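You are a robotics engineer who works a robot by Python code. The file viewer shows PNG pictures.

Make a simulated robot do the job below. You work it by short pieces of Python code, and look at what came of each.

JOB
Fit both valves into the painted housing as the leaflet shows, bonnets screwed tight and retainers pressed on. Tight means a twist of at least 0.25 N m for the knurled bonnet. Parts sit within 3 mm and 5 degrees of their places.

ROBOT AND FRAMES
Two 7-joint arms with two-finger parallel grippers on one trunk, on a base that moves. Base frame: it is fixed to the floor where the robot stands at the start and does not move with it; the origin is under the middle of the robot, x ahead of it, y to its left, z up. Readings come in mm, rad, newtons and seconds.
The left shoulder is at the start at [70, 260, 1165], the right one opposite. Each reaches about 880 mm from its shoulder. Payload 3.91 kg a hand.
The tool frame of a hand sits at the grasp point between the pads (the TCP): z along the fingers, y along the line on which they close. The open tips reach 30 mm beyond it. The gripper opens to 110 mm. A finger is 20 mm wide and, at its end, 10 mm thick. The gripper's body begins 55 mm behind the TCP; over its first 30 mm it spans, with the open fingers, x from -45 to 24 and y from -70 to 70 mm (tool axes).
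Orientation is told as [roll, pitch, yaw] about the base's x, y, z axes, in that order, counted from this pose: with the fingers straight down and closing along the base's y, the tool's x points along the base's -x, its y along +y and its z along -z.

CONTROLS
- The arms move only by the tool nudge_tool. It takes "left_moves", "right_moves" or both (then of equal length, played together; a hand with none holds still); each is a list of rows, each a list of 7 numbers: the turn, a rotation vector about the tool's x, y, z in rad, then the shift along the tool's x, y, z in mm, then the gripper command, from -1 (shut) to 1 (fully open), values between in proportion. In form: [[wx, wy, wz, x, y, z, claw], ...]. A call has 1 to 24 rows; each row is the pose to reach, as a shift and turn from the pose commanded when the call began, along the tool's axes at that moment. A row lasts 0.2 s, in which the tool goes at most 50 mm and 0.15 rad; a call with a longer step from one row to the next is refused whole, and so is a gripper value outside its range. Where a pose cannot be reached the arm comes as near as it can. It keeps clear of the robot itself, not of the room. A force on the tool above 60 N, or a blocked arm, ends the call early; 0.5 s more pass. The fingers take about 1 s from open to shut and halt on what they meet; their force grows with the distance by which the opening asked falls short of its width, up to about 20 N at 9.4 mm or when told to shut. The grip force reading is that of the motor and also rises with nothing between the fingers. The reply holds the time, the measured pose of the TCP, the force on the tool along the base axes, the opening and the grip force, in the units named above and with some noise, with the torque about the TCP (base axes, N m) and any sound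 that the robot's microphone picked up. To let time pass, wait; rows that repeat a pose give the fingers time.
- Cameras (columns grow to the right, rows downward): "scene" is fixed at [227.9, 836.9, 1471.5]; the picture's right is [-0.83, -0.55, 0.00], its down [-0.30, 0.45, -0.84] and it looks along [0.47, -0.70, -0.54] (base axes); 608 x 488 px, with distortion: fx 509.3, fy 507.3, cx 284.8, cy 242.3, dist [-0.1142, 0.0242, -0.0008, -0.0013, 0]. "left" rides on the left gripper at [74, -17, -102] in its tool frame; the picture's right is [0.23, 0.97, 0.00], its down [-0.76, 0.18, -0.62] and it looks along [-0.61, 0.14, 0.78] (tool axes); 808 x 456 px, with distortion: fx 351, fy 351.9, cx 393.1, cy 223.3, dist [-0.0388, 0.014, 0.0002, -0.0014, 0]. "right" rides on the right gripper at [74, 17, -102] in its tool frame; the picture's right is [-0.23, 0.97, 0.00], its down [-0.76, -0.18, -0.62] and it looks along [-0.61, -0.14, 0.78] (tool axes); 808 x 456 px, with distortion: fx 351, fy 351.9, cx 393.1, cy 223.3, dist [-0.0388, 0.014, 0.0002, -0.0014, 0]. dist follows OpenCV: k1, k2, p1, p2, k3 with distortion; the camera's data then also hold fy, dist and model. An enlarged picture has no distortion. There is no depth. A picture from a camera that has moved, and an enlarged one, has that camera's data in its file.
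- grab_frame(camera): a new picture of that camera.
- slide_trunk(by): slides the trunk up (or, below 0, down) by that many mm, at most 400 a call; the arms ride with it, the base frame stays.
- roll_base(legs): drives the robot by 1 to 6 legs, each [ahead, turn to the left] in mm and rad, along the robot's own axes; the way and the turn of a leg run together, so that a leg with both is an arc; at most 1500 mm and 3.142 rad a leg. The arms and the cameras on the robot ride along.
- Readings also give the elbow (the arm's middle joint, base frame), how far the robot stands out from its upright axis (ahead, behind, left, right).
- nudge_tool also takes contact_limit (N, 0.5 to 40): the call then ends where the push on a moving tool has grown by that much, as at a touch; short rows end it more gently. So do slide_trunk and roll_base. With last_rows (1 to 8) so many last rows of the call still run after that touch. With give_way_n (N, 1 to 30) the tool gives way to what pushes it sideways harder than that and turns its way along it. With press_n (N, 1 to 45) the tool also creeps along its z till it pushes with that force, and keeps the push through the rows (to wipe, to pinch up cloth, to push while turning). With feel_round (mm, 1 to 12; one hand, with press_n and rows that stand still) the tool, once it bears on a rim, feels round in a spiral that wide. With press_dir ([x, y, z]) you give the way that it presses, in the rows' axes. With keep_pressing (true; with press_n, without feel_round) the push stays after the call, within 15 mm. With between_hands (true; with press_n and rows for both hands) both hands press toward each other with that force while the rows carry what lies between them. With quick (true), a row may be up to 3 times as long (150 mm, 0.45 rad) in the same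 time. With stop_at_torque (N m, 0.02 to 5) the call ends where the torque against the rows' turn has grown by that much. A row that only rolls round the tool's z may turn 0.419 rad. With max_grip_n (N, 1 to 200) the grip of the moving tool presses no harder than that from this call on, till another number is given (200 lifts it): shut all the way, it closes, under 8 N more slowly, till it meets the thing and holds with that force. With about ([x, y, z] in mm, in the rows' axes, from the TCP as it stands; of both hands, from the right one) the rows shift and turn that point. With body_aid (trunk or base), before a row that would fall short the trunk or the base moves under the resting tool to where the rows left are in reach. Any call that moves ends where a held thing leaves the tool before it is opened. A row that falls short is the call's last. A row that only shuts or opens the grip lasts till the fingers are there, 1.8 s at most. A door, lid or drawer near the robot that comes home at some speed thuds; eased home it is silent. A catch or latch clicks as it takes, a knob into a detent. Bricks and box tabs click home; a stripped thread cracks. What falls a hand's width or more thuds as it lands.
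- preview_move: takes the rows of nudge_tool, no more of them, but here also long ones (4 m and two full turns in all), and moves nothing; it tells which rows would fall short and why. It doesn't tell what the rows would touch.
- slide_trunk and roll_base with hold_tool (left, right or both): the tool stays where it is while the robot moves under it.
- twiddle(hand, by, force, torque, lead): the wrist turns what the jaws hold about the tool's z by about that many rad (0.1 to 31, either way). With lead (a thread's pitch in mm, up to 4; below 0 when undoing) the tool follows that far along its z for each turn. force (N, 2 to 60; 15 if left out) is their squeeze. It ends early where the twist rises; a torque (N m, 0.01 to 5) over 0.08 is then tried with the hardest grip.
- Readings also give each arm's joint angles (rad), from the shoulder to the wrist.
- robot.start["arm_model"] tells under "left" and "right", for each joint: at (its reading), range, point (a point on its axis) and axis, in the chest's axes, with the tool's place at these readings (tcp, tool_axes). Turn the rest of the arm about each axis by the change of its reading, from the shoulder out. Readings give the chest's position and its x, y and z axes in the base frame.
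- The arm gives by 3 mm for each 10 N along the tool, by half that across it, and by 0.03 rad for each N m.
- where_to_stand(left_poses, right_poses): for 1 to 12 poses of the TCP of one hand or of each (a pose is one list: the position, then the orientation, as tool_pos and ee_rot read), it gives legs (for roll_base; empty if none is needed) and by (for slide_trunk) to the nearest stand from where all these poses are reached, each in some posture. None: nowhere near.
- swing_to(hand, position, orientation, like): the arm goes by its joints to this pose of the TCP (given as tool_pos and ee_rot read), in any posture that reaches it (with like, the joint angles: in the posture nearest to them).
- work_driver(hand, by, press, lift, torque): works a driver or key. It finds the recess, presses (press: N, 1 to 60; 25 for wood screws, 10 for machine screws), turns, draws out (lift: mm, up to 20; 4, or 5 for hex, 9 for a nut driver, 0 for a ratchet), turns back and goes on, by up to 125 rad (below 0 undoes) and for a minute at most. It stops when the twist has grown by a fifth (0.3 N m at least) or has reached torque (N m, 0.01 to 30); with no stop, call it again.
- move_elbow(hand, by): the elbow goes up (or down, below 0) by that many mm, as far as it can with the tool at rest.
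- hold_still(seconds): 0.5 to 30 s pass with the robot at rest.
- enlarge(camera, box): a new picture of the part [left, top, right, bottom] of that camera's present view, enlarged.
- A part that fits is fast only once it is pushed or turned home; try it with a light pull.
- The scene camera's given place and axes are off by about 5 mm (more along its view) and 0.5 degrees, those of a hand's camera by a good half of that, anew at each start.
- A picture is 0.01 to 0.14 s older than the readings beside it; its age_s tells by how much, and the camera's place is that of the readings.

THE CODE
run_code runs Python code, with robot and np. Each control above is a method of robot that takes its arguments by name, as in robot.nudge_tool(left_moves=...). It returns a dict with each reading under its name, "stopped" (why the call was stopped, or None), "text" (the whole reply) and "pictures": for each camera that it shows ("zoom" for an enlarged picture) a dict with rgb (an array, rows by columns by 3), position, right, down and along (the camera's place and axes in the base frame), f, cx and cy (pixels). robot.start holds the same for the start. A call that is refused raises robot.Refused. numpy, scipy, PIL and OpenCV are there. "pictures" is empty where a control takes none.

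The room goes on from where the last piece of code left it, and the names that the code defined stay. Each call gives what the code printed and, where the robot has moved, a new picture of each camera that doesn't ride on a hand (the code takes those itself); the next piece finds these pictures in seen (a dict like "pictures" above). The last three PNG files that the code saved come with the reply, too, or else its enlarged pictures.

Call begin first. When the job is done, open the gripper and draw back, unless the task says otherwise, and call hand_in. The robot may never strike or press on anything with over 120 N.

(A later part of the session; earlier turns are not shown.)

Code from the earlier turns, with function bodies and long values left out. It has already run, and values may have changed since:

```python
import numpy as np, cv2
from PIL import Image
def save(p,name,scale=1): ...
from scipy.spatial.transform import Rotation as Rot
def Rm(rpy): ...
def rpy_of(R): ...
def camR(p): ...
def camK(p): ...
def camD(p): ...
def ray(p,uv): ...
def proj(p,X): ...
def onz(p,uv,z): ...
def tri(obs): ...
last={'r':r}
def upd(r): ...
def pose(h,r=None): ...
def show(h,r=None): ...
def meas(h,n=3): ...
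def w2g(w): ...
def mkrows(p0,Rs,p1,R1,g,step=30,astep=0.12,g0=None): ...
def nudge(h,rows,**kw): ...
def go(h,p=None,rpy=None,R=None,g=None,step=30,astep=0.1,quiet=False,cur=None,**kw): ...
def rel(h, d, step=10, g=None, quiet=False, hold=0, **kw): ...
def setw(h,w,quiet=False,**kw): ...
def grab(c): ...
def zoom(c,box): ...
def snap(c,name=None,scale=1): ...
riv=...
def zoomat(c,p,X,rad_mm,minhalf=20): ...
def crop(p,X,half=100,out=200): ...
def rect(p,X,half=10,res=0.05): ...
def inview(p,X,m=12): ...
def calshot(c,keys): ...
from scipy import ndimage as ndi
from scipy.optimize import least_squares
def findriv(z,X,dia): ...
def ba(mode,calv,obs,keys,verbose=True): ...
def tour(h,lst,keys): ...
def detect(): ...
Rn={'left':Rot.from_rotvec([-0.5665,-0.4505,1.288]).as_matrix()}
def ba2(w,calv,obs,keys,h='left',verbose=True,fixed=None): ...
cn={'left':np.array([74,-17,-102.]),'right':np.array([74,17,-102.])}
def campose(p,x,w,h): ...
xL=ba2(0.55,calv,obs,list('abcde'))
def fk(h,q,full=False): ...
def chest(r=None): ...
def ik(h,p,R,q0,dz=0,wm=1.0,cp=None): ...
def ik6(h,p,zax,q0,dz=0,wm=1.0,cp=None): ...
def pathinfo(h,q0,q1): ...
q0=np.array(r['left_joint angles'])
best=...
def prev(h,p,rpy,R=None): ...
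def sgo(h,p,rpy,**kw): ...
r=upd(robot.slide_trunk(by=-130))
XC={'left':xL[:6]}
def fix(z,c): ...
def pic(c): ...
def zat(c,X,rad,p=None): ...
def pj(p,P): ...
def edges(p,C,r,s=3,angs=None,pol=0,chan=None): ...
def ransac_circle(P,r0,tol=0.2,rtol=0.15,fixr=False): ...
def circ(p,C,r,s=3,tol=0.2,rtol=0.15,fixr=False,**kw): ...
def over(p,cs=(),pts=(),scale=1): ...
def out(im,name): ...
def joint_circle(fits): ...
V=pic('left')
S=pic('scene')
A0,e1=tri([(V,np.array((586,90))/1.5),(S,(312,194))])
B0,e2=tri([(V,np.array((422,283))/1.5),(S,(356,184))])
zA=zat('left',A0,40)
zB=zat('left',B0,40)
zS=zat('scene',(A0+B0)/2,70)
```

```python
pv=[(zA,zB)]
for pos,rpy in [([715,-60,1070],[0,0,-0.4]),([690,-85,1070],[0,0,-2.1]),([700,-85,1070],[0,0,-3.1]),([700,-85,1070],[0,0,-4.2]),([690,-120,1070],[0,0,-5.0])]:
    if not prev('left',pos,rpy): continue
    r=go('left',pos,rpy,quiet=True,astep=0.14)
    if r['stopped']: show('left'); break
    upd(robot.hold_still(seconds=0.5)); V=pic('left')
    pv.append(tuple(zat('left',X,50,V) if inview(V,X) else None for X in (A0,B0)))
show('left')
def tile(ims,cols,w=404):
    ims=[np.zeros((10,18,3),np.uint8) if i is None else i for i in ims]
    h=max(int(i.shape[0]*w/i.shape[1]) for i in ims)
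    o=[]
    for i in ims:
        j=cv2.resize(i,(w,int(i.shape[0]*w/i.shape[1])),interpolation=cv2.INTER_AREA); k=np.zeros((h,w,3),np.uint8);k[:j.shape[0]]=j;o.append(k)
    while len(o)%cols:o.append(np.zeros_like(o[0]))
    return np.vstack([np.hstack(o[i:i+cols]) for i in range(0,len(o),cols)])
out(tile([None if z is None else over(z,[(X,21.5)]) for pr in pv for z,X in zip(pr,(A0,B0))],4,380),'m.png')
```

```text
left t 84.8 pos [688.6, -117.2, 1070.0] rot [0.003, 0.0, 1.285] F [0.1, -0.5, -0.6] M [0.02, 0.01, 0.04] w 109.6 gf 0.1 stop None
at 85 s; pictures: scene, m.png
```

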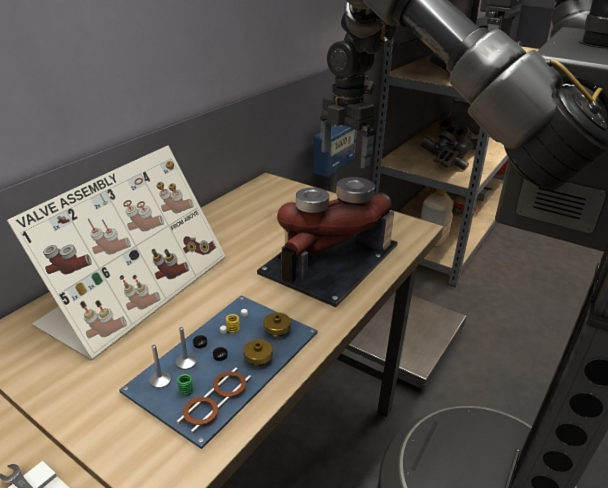

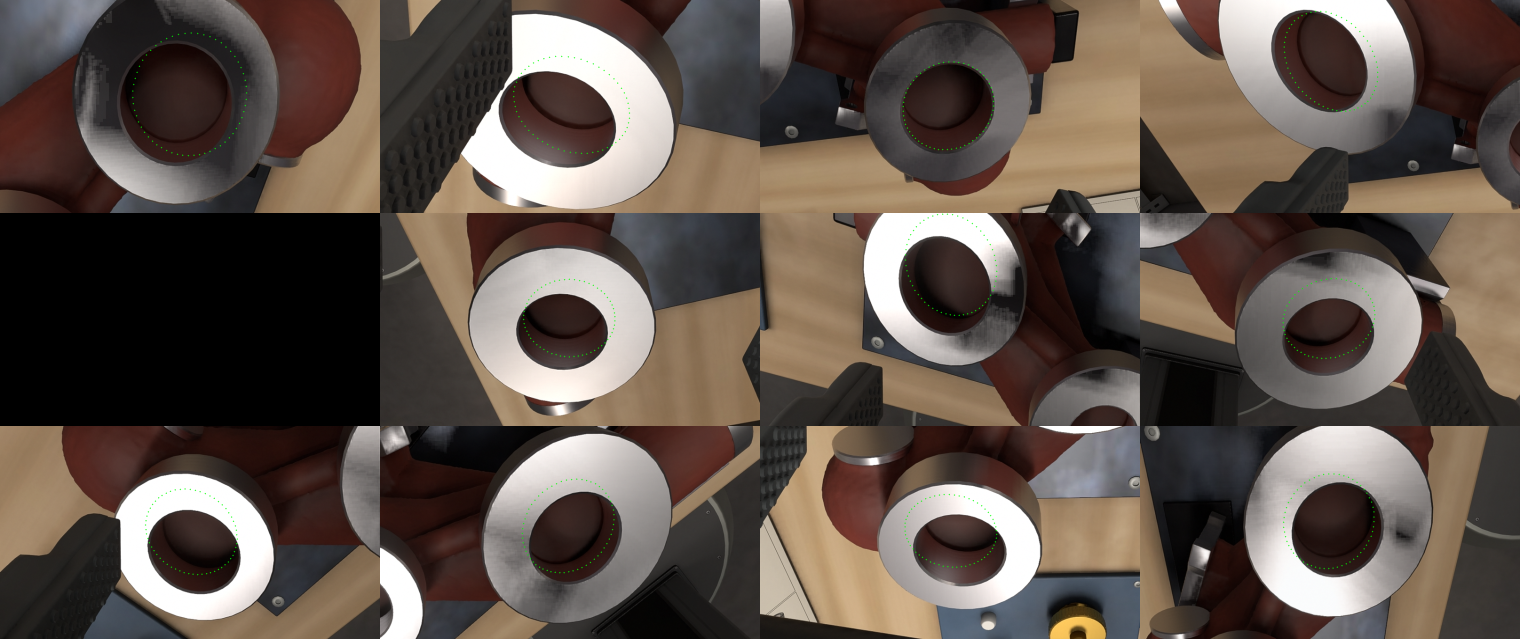

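```python
sc=808/380
man={0:((176,104),(557-380,119)),1:((949-760,108),(1319-1140,60)),2:(None,(562-380,330-213)),3:((945-760,286-213),(1329-1140,336-213)),4:((194,552-426),(576-380,534-426)),5:((960-760,550-426),(1337-1140,530-426))}
port={};pfit={}
for j,nm in enumerate('AB'):
    X,e=tri([(pv[i][j],np.array(man[i][j])*sc) for i in man if man[i][j] is not None]); print(nm,X,e)
    fits=[]
    for i in man:
        z=pv[i][j]
        if z is None: continue
        f=circ(z,X,20.5,s=2.5,tol=0.12); print('  ',i,f[0],round(f[1],2),len(f[2])); fits.append((z,f[2]))
    x,rms=joint_circle(fits); print(nm,x,rms); port[nm]=x[:3]; pfit[nm]=x[3]
out(tile([None if z is None else over(z,[(port[n],pfit[n])]) for pr in pv for z,n in zip(pr,'AB')],3,500),'m.png')
```

```text
A [722.032 -36.211 974.061] [0.08, 0.37, 0.17, 0.88, 0.55]
   0 [722.118 -37.345 974.061] 20.07 120
   1 [723.212 -37.613 974.061] 21.14 109
   3 [720.316 -36.578 974.061] 21.11 116
   4 [721.982 -35.021 974.061] 21.14 120
   5 [721.952 -34.208 974.061] 21.17 120
A [721.77  -37.026 977.489  20.553] 0.6069743505349922
B [ 665.5   -135.853  972.655] [0.52, 1.09, 0.95, 0.34, 1.69, 1.17]
   0 [ 665.364 -137.8    972.655] 21.3 120
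   1 [ 666.953 -137.249  972.655] 21.29 120
   2 [ 664.772 -136.989  972.655] 21.21 120
   3 [ 663.104 -136.025  972.655] 21.29 120
   4 [ 664.684 -134.213  972.655] 21.35 115
   5 [ 665.242 -133.11   972.655] 21.34 120
B [ 666.142 -134.466  977.354   20.798] 0.3682642745544494
at 85 s; pictures: m.png
```

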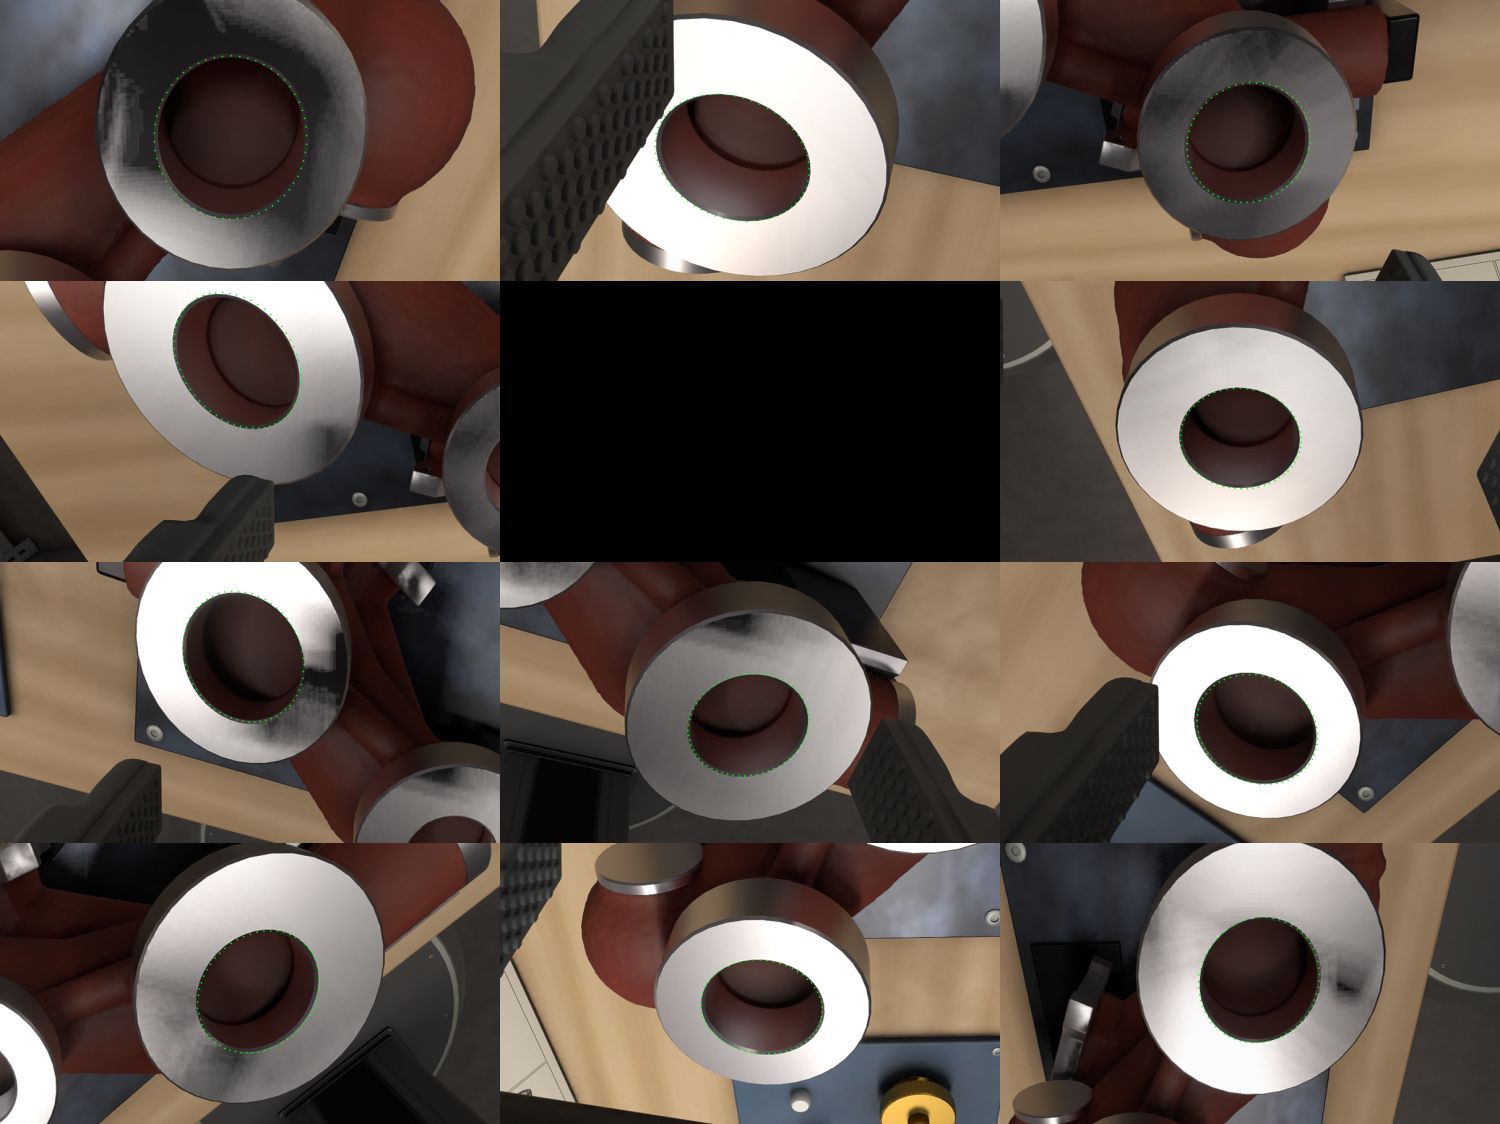

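```python
for k,X in zip('abcde',xL[6:].reshape(-1,3)): riv[k]=X
sgo('left',[680,0,1100],[0,0,-3.3],quiet=True,astep=0.14)
sgo('left',[680,150,1120],[0,0,-1.571],astep=0.14)
S=pic('scene'); sobs=[]
guess={'a':(201,440),'b':(125,391),'c':(241,299),'d':(313,332),'e':(263,271)}
ims=[]
for k in 'abcde':
    Xg=onz(S,guess[k],riv[k][2]); z=zat('scene',Xg,20,S); b=findriv(z,Xg,11.7 if k=='e' else 7.9); print(k,b); ims.append(rect(z,Xg,17,0.1)[0])
    if b is not None:
        v=(b[0]-z['position'])@camR(z); sobs.append((riv[k],v[:2]/v[2]))
for k,uv in (('A',(312,194)),('B',(356,184))):
    Xg=onz(S,uv,977.4); z=zat('scene',Xg,45,S); f=circ(z,Xg,20.8,s=4,tol=0.3); print(k,f[0],f[1],len(f[2])); ims.append(over(z,[(f[0],f[1])]))
    v=(f[0]-z['position'])@camR(z); sobs.append((port[k],v[:2]/v[2]))
def res(x):
    Rc=camR(S); o=S['position']+Rc@x[:3]; Rc=Rc@Rot.from_rotvec(x[3:]).as_matrix(); L=[]
    for X,n in sobs:
        v=(X-o)@Rc; L+=list((v[:2]/v[2]-n)*v[2])
    return np.array(L+list(x[:3]/6*0.5)+list(x[3:]/0.01*0.5))
s=least_squares(res,np.zeros(6)); print(s.x,s.fun); xS=s.x
out(tile(ims,4,380),'m.png')
```

```text
left t 90.8 pos [680.2, 153.4, 1121.4] rot [0.005, -0.001, -1.572] F [0.9, 0.5, 0.3] M [0.0, -0.02, -0.01] w 109.6 gf 0.2 stop None
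   >> left joints allow a turn about the tool's z of: [4.363, -1.745]
a (array([609.925, 497.771, 789.534]), np.float64(7.537370130627988))
b (array([789.147, 491.426, 789.167]), np.float64(7.539903558562604))
c (array([774.025, 177.695, 790.201]), np.float64(7.376873195465736))
d None
e (array([793.441,  66.537, 794.908]), np.float64(11.287740307149512))
A [713.146  -4.759 977.4  ] 19.85326795313814 76
B [658.793 -98.631 977.4  ] 20.11137456327348 103
[ 5.764 -3.215 -3.764  0.01   0.003 -0.   ] [ 0.081 -0.158 -0.028  0.216 -0.079 -0.063 -0.168  0.034  0.167 -0.146  0.068  0.095  0.48  -0.268 -0.314  0.479  0.133 -0.013]
at 91 s; pictures: scene, m.png
```

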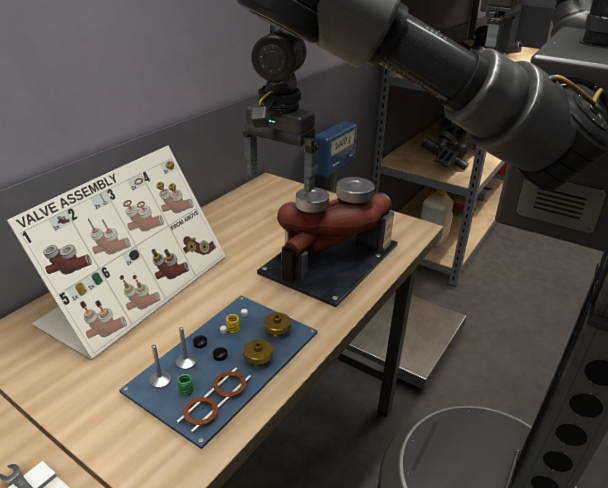

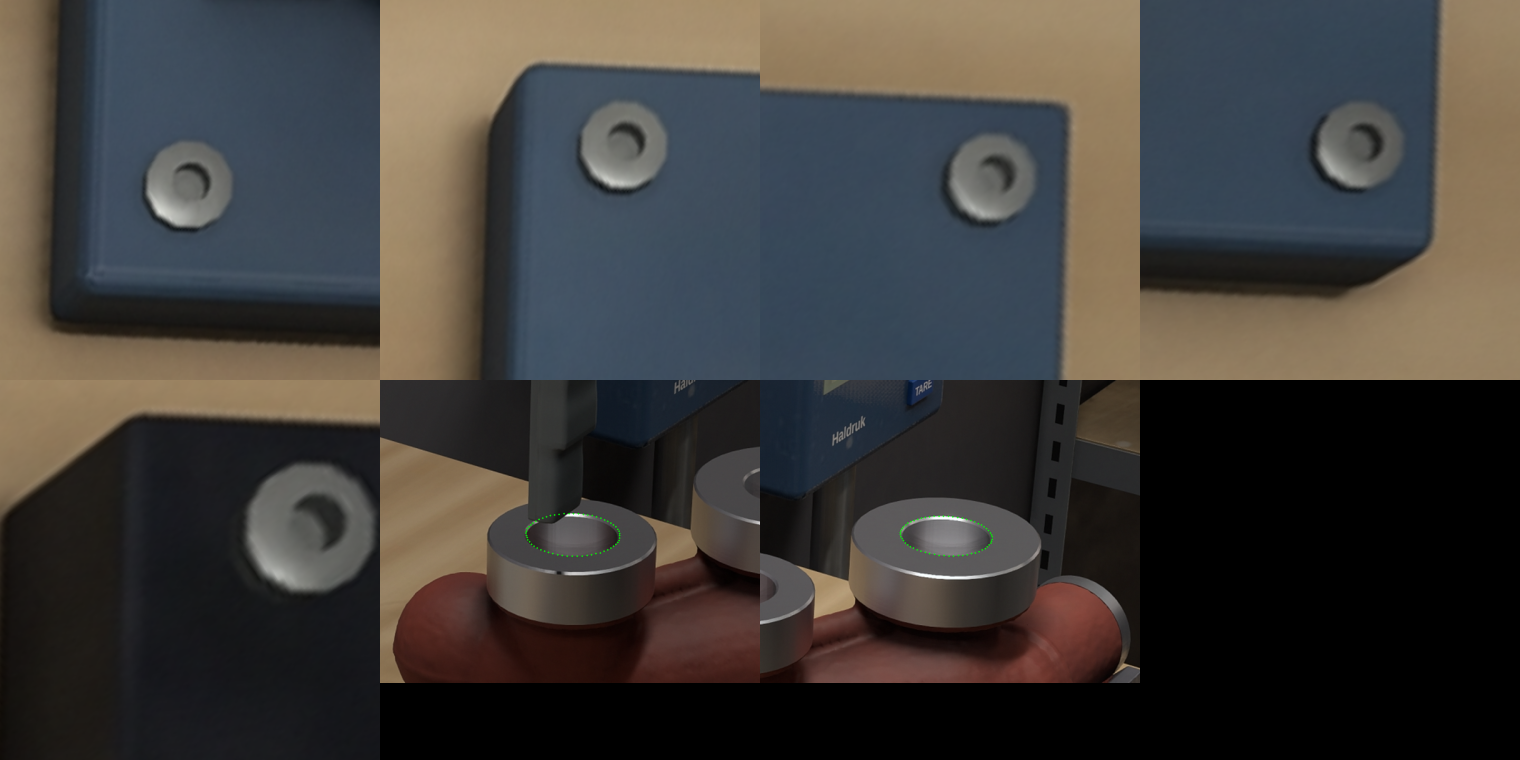

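```python
XC['scene']=xS
S=pic('scene')
gs={'v1':((160,380),793),'v2':((186,361),793),'g1':((201,410),798),'g2':((230,384),798),'b1':((258,350),815),'b2':((277,322),815),'sg':((185,383),805),'sy':((233,323),805),'r1':((220,353),797),'r2':((200,341),797),'w1':((223,329),795),'w2':((244,313),795)}
part={k:onz(S,uv,z) for k,(uv,z) in gs.items()}
for k in part: print(k,part[k])
sz={k:zat('scene',part[k]+([0,0,30] if k[0]=='v' else [0,0,0]),45 if k[0] in 'vgb' else 28,S) for k in part}
out(tile([sz[k]['rgb'] for k in ['v1','v2','g1','b1','b2','sg','sy','r1','r2']],3,500),'m.png')
sgo('left',[700,330,990],[0,0,-1.571]); upd(robot.hold_still(seconds=0.5))
V=pic('left'); save(V,'l.png',1.5)
```

```text
v1 [754.322 429.859 793.   ]
v2 [748.109 368.006 793.   ]
g1 [645.786 442.752 798.   ]
g2 [641.691 370.242 798.   ]
b1 [640.174 287.711 815.   ]
b2 [655.179 203.138 815.   ]
sg [703.796 417.257 805.   ]
sy [733.087 244.673 805.   ]
r1 [706.221 319.081 797.   ]
r2 [759.377 315.126 797.   ]
w1 [745.993 261.369 795.   ]
w2 [741.286 198.289 795.   ]
left t 93.0 pos [698.0, 327.0, 989.4] rot [-0.006, 0.004, -1.574] F [-0.3, -1.0, 0.4] M [0.02, 0.01, -0.01] w 109.6 gf 0.1 stop None
   >> left joints allow a turn about the tool's z of: [3.665, -2.269]
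at 94 s; pictures: scene, m.png, l.png
```

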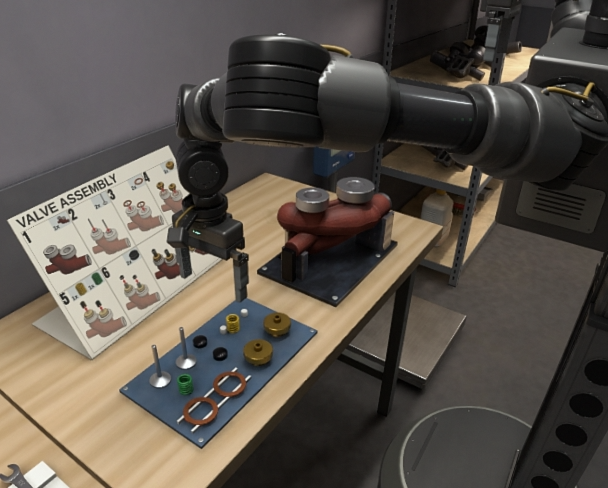

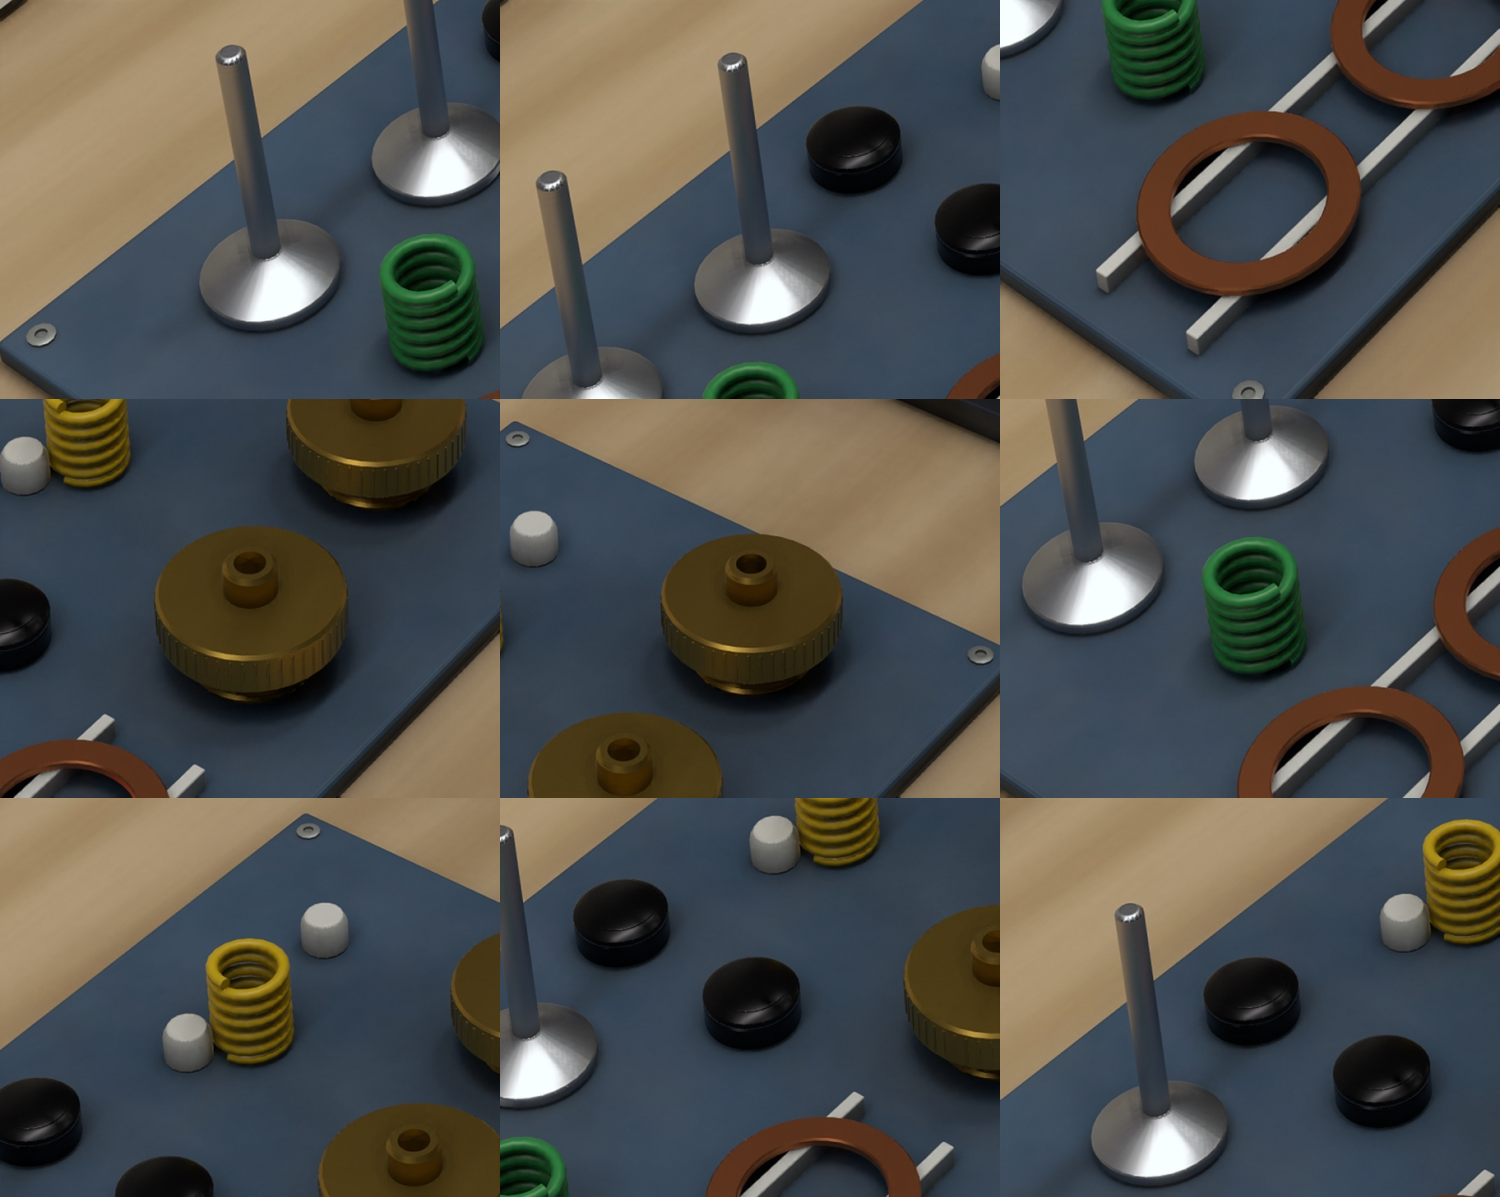

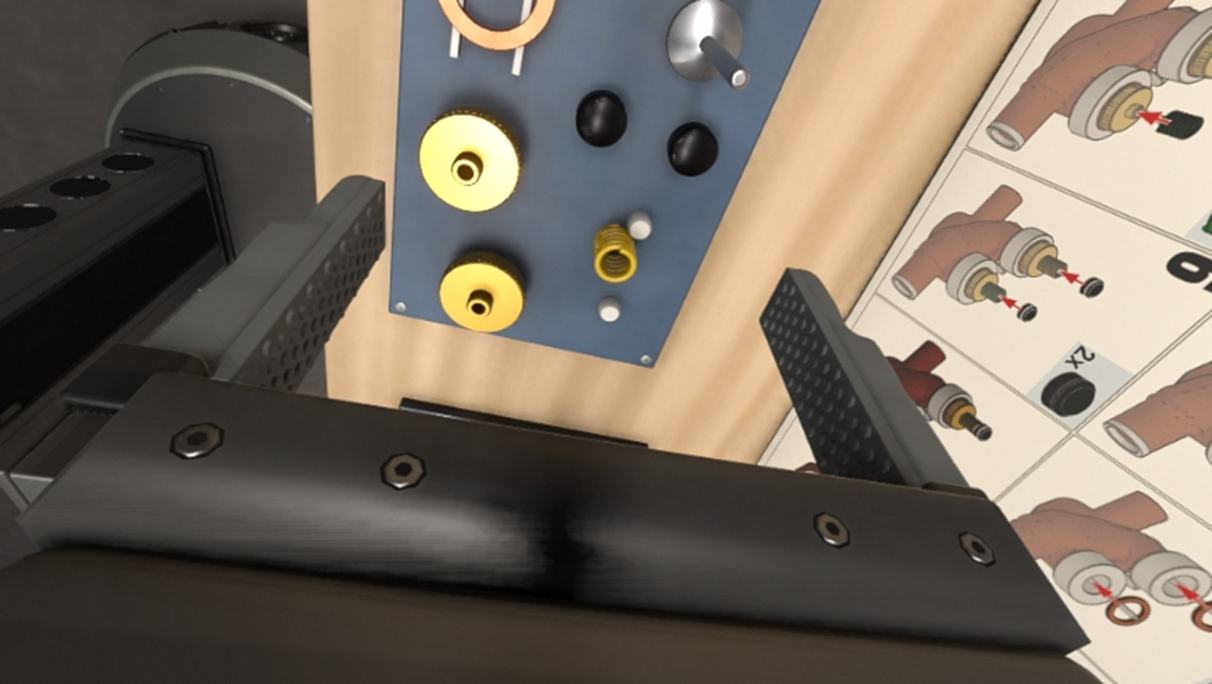

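```python
pz=[]
def partshots():
    V=pic('left'); d={}
    for k in part:
        X=part[k]+([0,0,30] if k[0]=='v' else [0,0,0])
        if k[0]!='w' and inview(V,X) and proj(V,X)[0][1]<290: d[k]=zat('left',X,42 if k[0] in 'vgb' else 24,V)
    pz.append(d); return V
partshots()
sgo('left',[700,430,980],[0,0,-1.571],quiet=True); upd(robot.hold_still(seconds=0.5)); V1=partshots()
sgo('left',[670,380,990],[0,0,-0.2],quiet=True); upd(robot.hold_still(seconds=0.5)); V2=partshots()
sgo('left',[660,260,990],[0,0,-0.2],quiet=True); upd(robot.hold_still(seconds=0.5)); V3=partshots()
print([list(d) for d in pz])
out(tile([V1['rgb'],V2['rgb'],V3['rgb']],2,750),'l.png')
out(tile([d[k]['rgb'] if k in d else None for k in ['v1','v2','g1','g2','b1','b2'] for d in pz],4,380),'m.png')
```

```text
[['v2', 'b1', 'b2', 'sy', 'r1', 'r2'], ['v1', 'v2', 'g1', 'g2', 'b1', 'b2', 'sg', 'sy', 'r1', 'r2'], ['v1', 'v2', 'g1', 'g2', 'b1', 'b2', 'sg', 'sy', 'r1', 'r2'], ['v1', 'v2', 'g1', 'g2', 'b1', 'b2', 'sg', 'sy', 'r1', 'r2']]
at 101 s; pictures: scene, l.png, m.png
```

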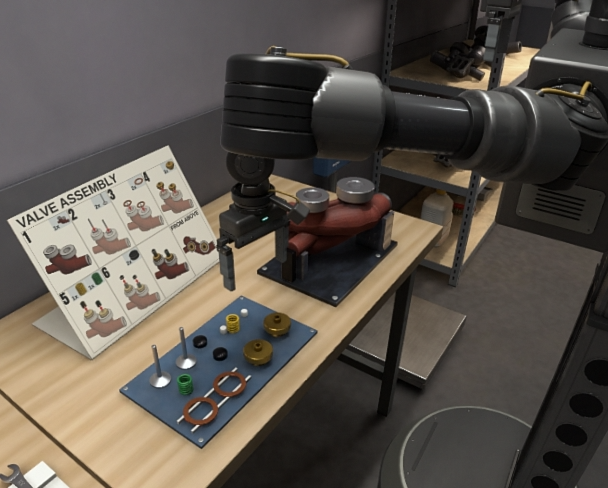

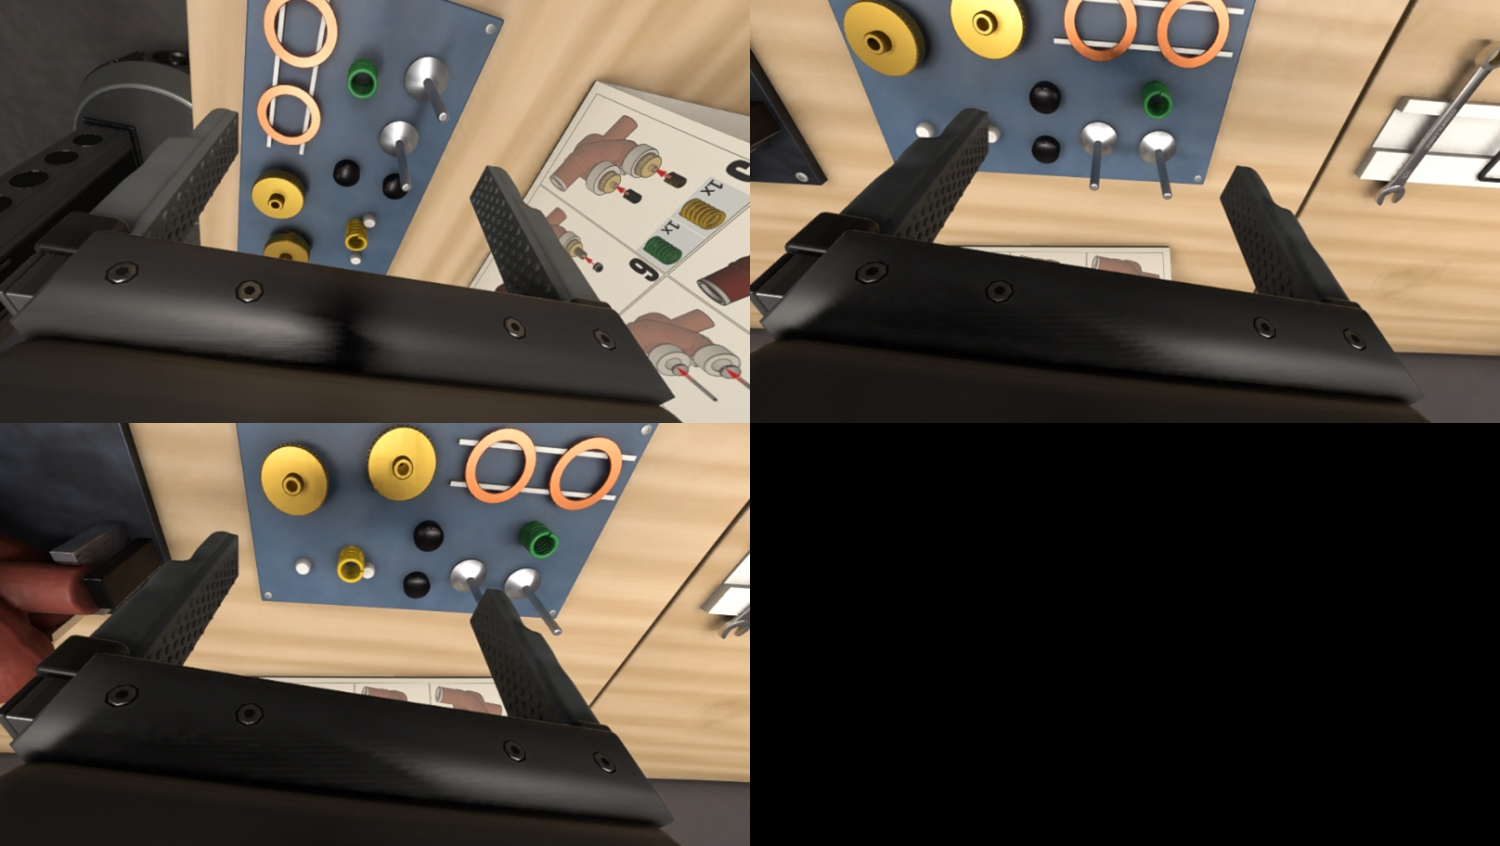

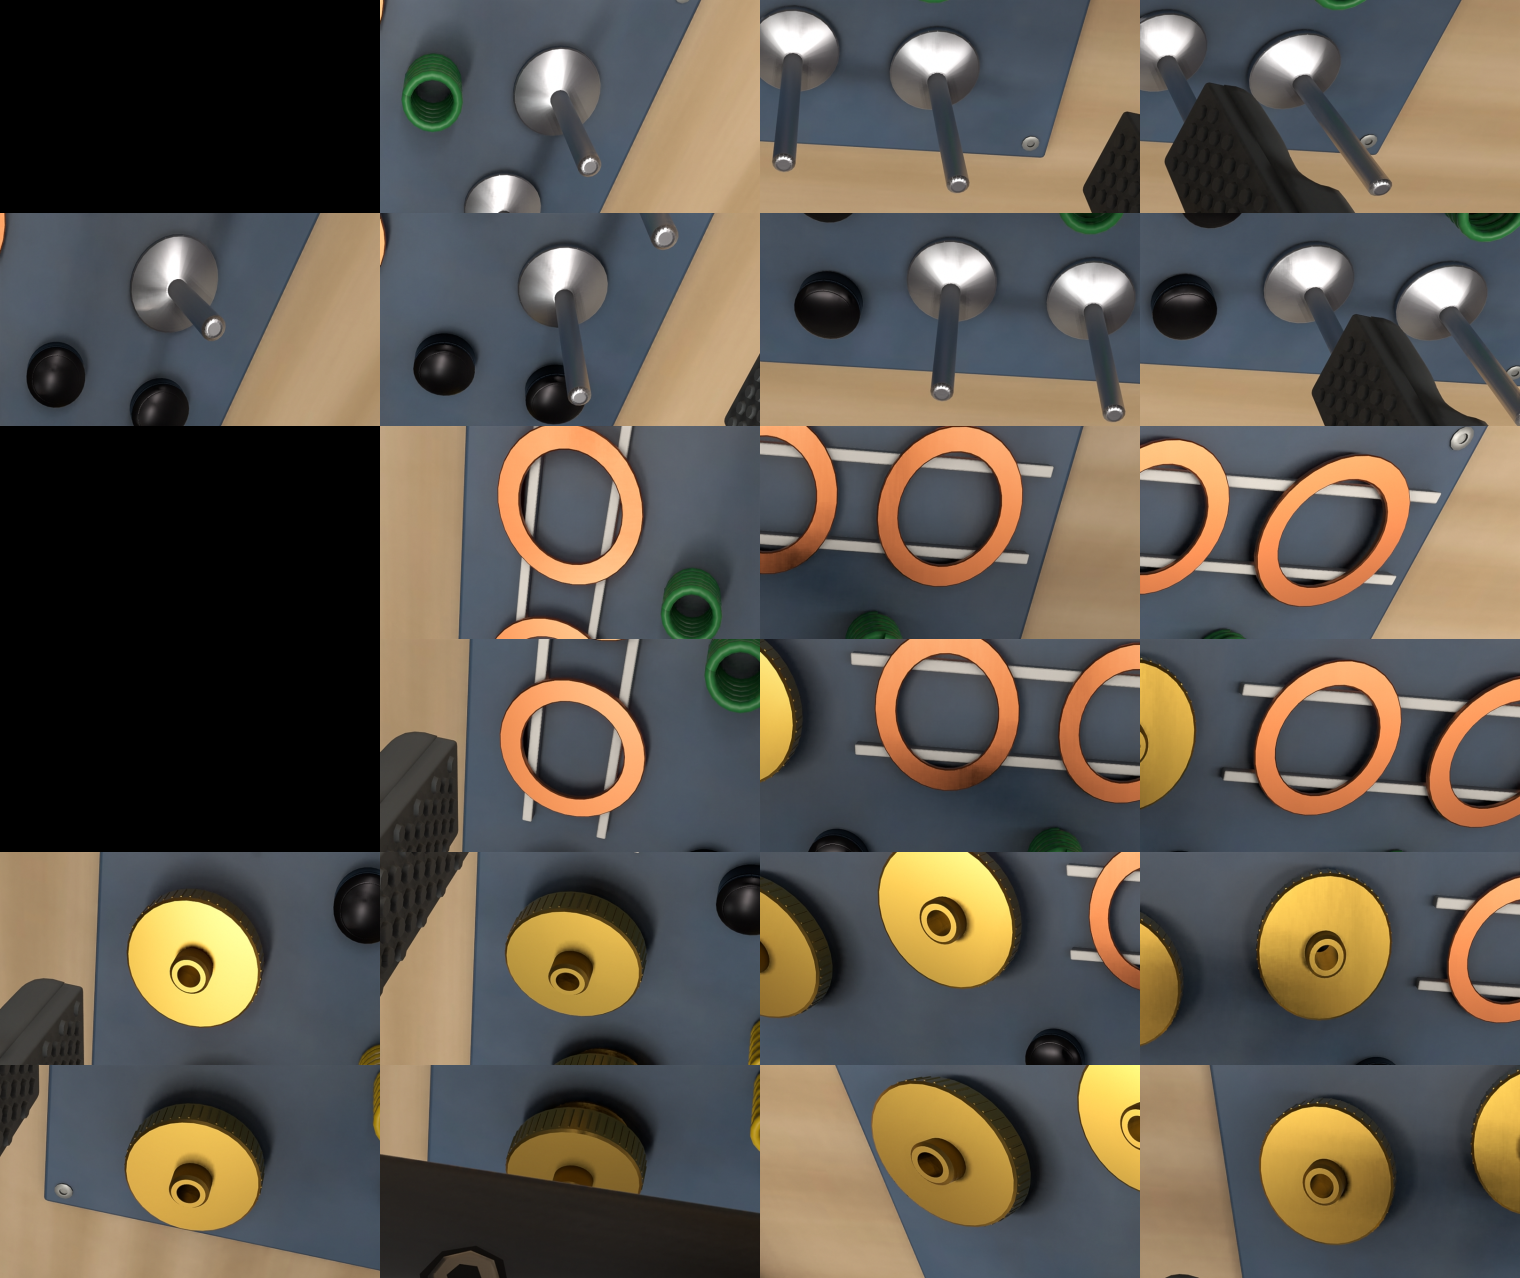

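```python
def mp(k,row,col,xy): return (pz[col][k],(np.array(xy,float)-[380*col,213*row])*sc)
def ms(k,i,xy): return (sz[k],(np.array(xy,float)-[500*(i%3),399*(i//3)])*608/500)
F={}
F['v1tip']=tri([mp('v1',0,1,(590,166)),mp('v1',0,2,(958,185)),mp('v1',0,3,(1381,188)),ms('v1',0,(231,52))])
F['v2tip']=tri([mp('v2',1,0,(213,328)),mp('v2',1,1,(579,397)),mp('v2',1,2,(942,393)),ms('v2',1,(732,60))])
F['b1hole']=tri([mp('b1',4,0,(188,976)),mp('b1',4,1,(567,981)),mp('b1',4,2,(938,922)),mp('b1',4,3,(1326,957)),ms('b1',3,(250,563))])
F['b2hole']=tri([mp('b2',5,0,(188,1193)),mp('b2',5,2,(931,1165)),mp('b2',5,3,(1322,1186)),ms('b2',4,(751,564))])
for k,v in F.items(): print(k,v)
def multi(k,C,r,s=2.5,cols=(0,1,2,3),**kw):
    C=np.array(C,float)
    for it in range(2):
        fits=[]
        for z in [pz[c][k] for c in cols if k in pz[c]]+([sz[k]] if k in sz else []):
            f=circ(z,C,r,s=s,tol=0.15,**kw)
            if f is not None and len(f[2])>40: fits.append((z,f[2]))
        x,rms=joint_circle(fits); C=x[:3]; r=x[3]
    print(k,x,round(rms,2),[len(f[1]) for f in fits]); return x
G={}
G['v1']=multi('v1',[*F['v1tip'][0][:2],791],18.5)
G['v2']=multi('v2',[*F['v2tip'][0][:2],791],18.5,cols=(0,1,2))
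for k in('g1','g2'):
    G[k]=multi(k,part[k],29); multi(k,part[k],21)
for k in('b1','b2'):
    G[k]=multi(k,F[k+'hole'][0]-[0,0,9],26.5,cols=(0,2,3)); multi(k,F[k+'hole'][0],4.3,s=1,cols=(0,2,3))
out(tile([over(d[k],[(G[k][:3],G[k][3])]) for k in ['v1','g1','b1'] for d in (pz[1],pz[2],sz)],3,500),'m.png')
out(tile([d[k]['rgb'] if k in d else None for k in ['sg','sy','r1','r2'] for d in pz],4,380),'n.png')
```

```text
v1tip (array([755.001, 427.504, 874.228]), [0.06, 0.83, 0.21, 0.62])
v2tip (array([747.333, 367.501, 874.6  ]), [0.37, 0.16, 0.51, 0.63])
b1hole (array([641.263, 285.966, 826.264]), [0.18, 0.11, 0.47, 0.57, 0.09])
b2hole (array([656.344, 201.476, 826.382]), [0.1, 0.38, 0.58, 0.41])
v1 [755.424 427.569 793.309  18.704] 0.43 [77, 80, 71, 66]
v2 [748.324 366.946 792.498  18.882] 0.35 [77, 79, 80, 64]
g1 [646.016 443.343 798.75   28.499] 0.48 [107, 114, 116, 95]
g1 [645.977 443.297 798.802  20.609] 0.47 [120, 117, 110, 70]
g2 [643.158 369.516 798.929  28.478] 0.48 [118, 88, 118, 98]
g2 [643.134 369.539 798.975  20.58 ] 0.46 [120, 120, 120, 83]
b1 [641.591 285.834 815.393  26.163] 0.64 [120, 98, 109, 112]
b1 [641.574 285.985 826.322   4.538] 0.33 [120, 120, 120, 120]
b2 [656.574 200.751 815.359  26.176] 0.64 [120, 117, 120, 98]
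b2 [656.448 201.222 826.437   4.532] 0.34 [120, 120, 120, 120]
at 101 s; pictures: m.png, n.png
```

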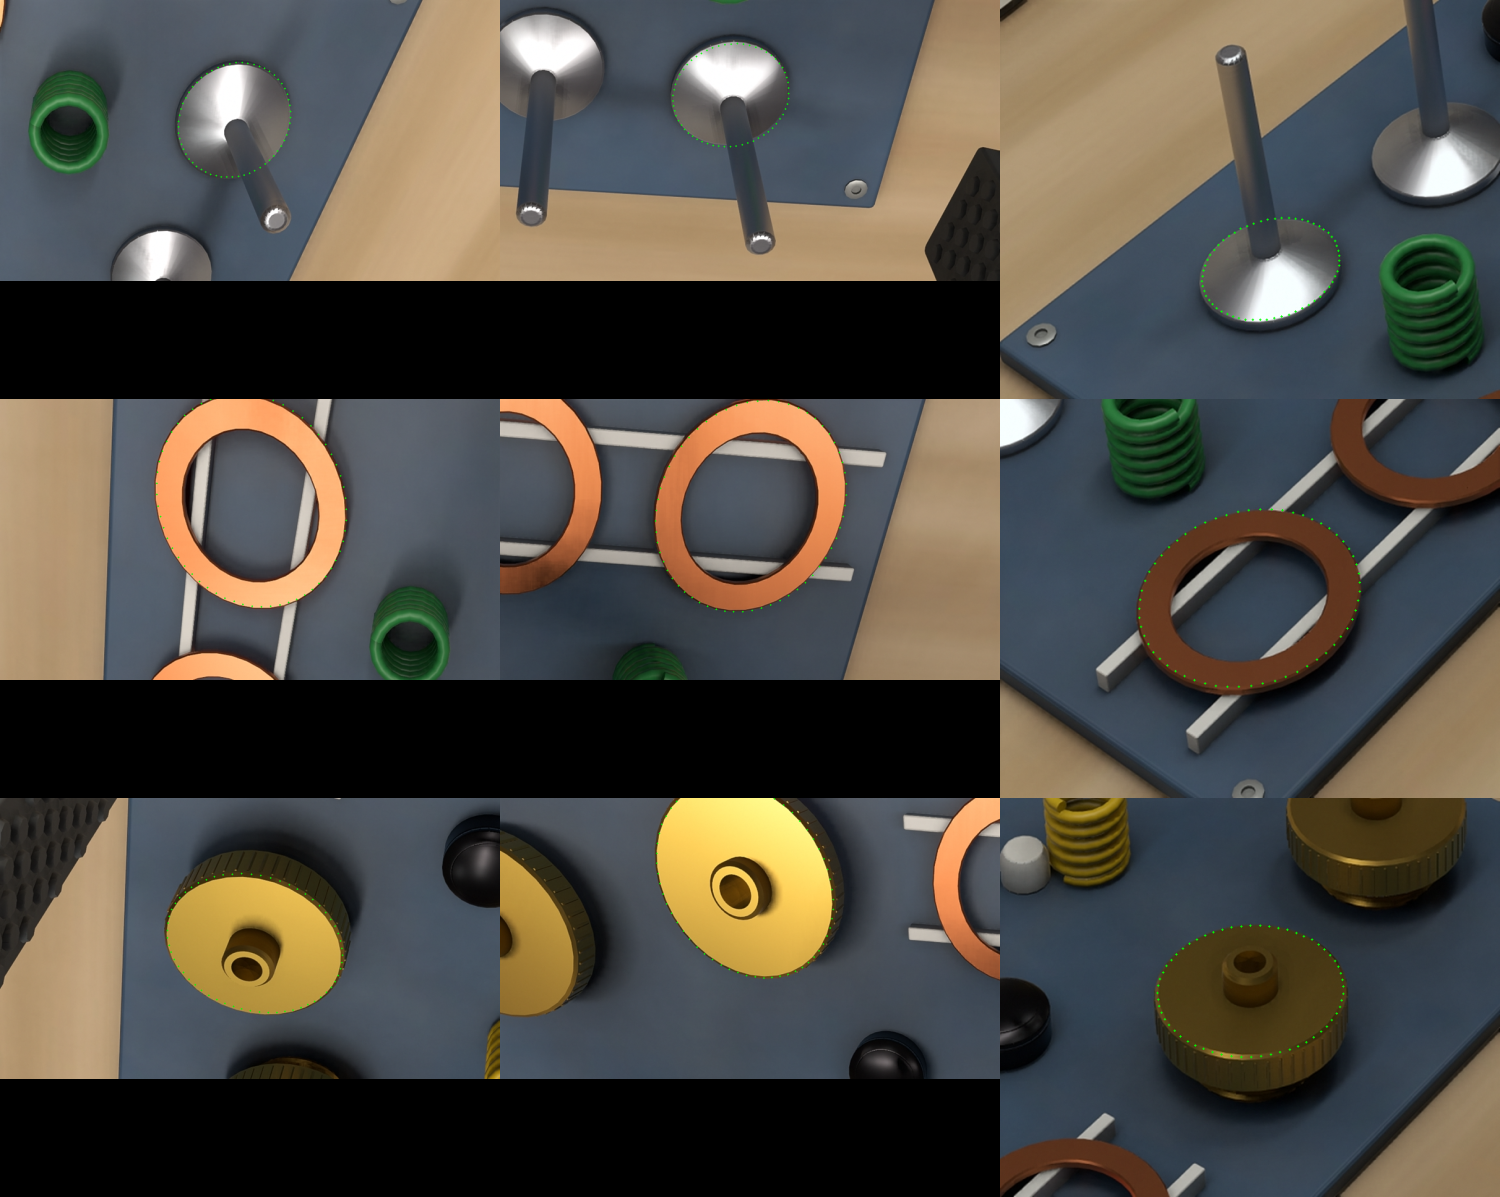

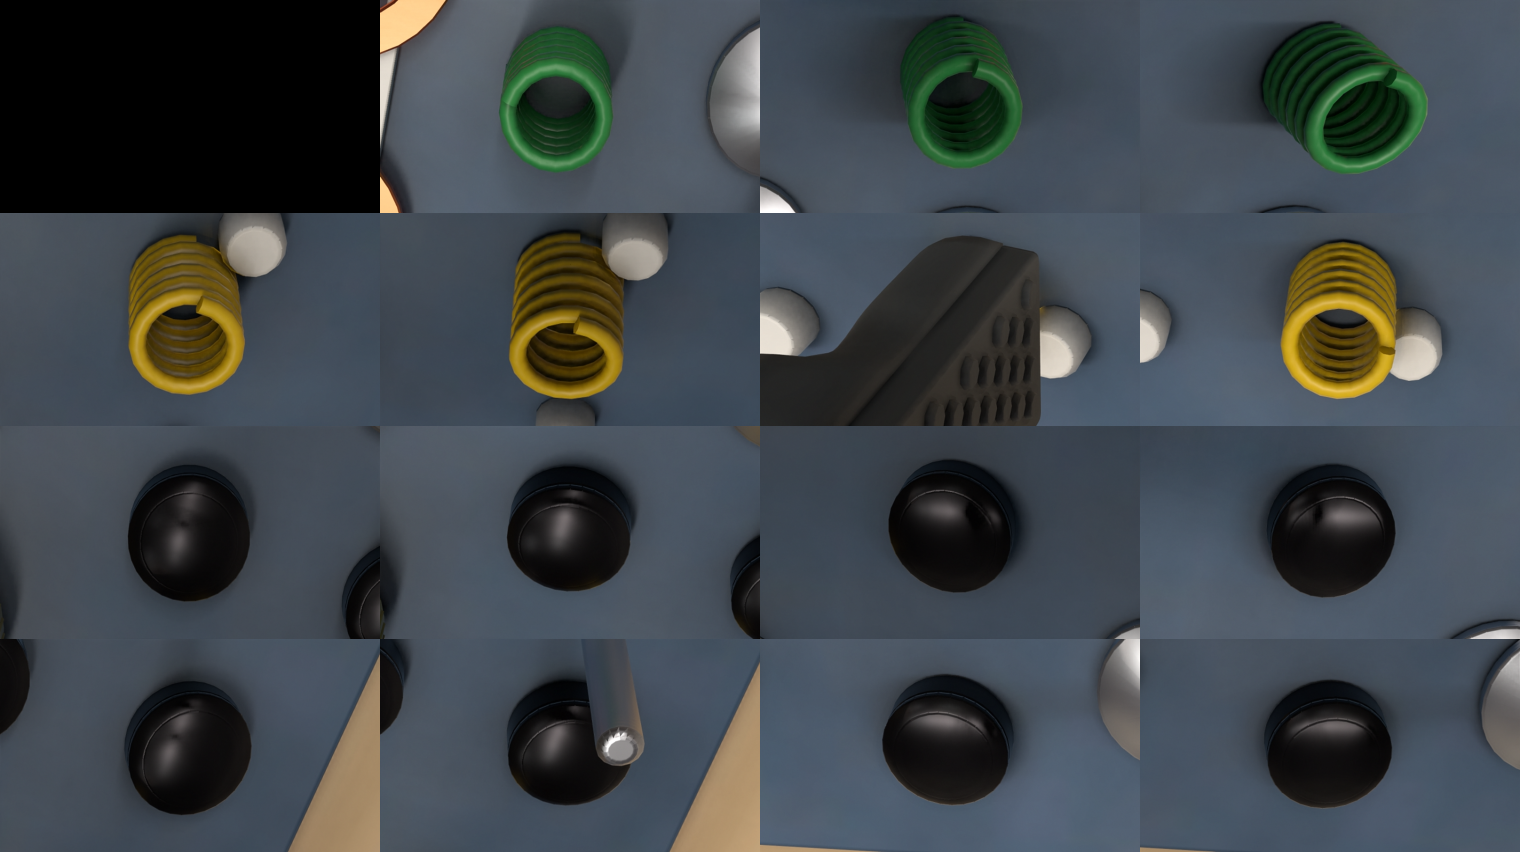

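```python
import pickle
YAW=-1.571
v1=np.array([755.2,427.5,874.3]); v2=np.array([747.7,367.3,874.4])
sgo('left',[740,400,980],[0,0,YAW],g=w2g(30),quiet=True)
sgo('left',[v1[0],v1[1],920],[0,0,YAW]); upd(robot.hold_still(seconds=0.5)); show('left')
V=pic('left'); print(V['tcp'],rpy_of(V['Rt']))
T=lambda p,v: p['tcp']+p['Rt']@np.array(v,float)
z=zat('left',T(V,[0,0,30]),35,V); w=last['r']['left_gripper_width']
out(over(z,pts=[T(z,[a,b*w/2,c]) for a in(-10,10) for b in(-1,1) for c in (30,10)]+[v1],scale=1.6),'a.png')
s=zat('scene',T(V,[0,0,30]),45); out(over(s,pts=[T(z,[a,b*w/2,c]) for a in(-10,10) for b in(-1,1) for c in (30,)]+[v1],scale=1.6),'s.png')
```

```text
left t 105.6 pos [755.4, 429.0, 921.3] rot [0.002, 0.001, -1.573] F [-0.1, -0.2, -0.3] M [0.0, 0.02, 0.03] w 30.2 gf 0.1 stop None
   >> left joints allow a turn about the tool's z of: [3.491, -2.793]
left t 106.2 pos [754.9, 428.8, 921.3] rot [0.004, 0.001, -1.573] F [1.0, -0.5, 0.5] M [-0.02, 0.0, 0.01] w 30.2 gf 0.1 stop None
[754.735 428.259 921.918] [ 0.002  0.001 -1.573]
at 106 s; pictures: scene, a.png, s.png
```

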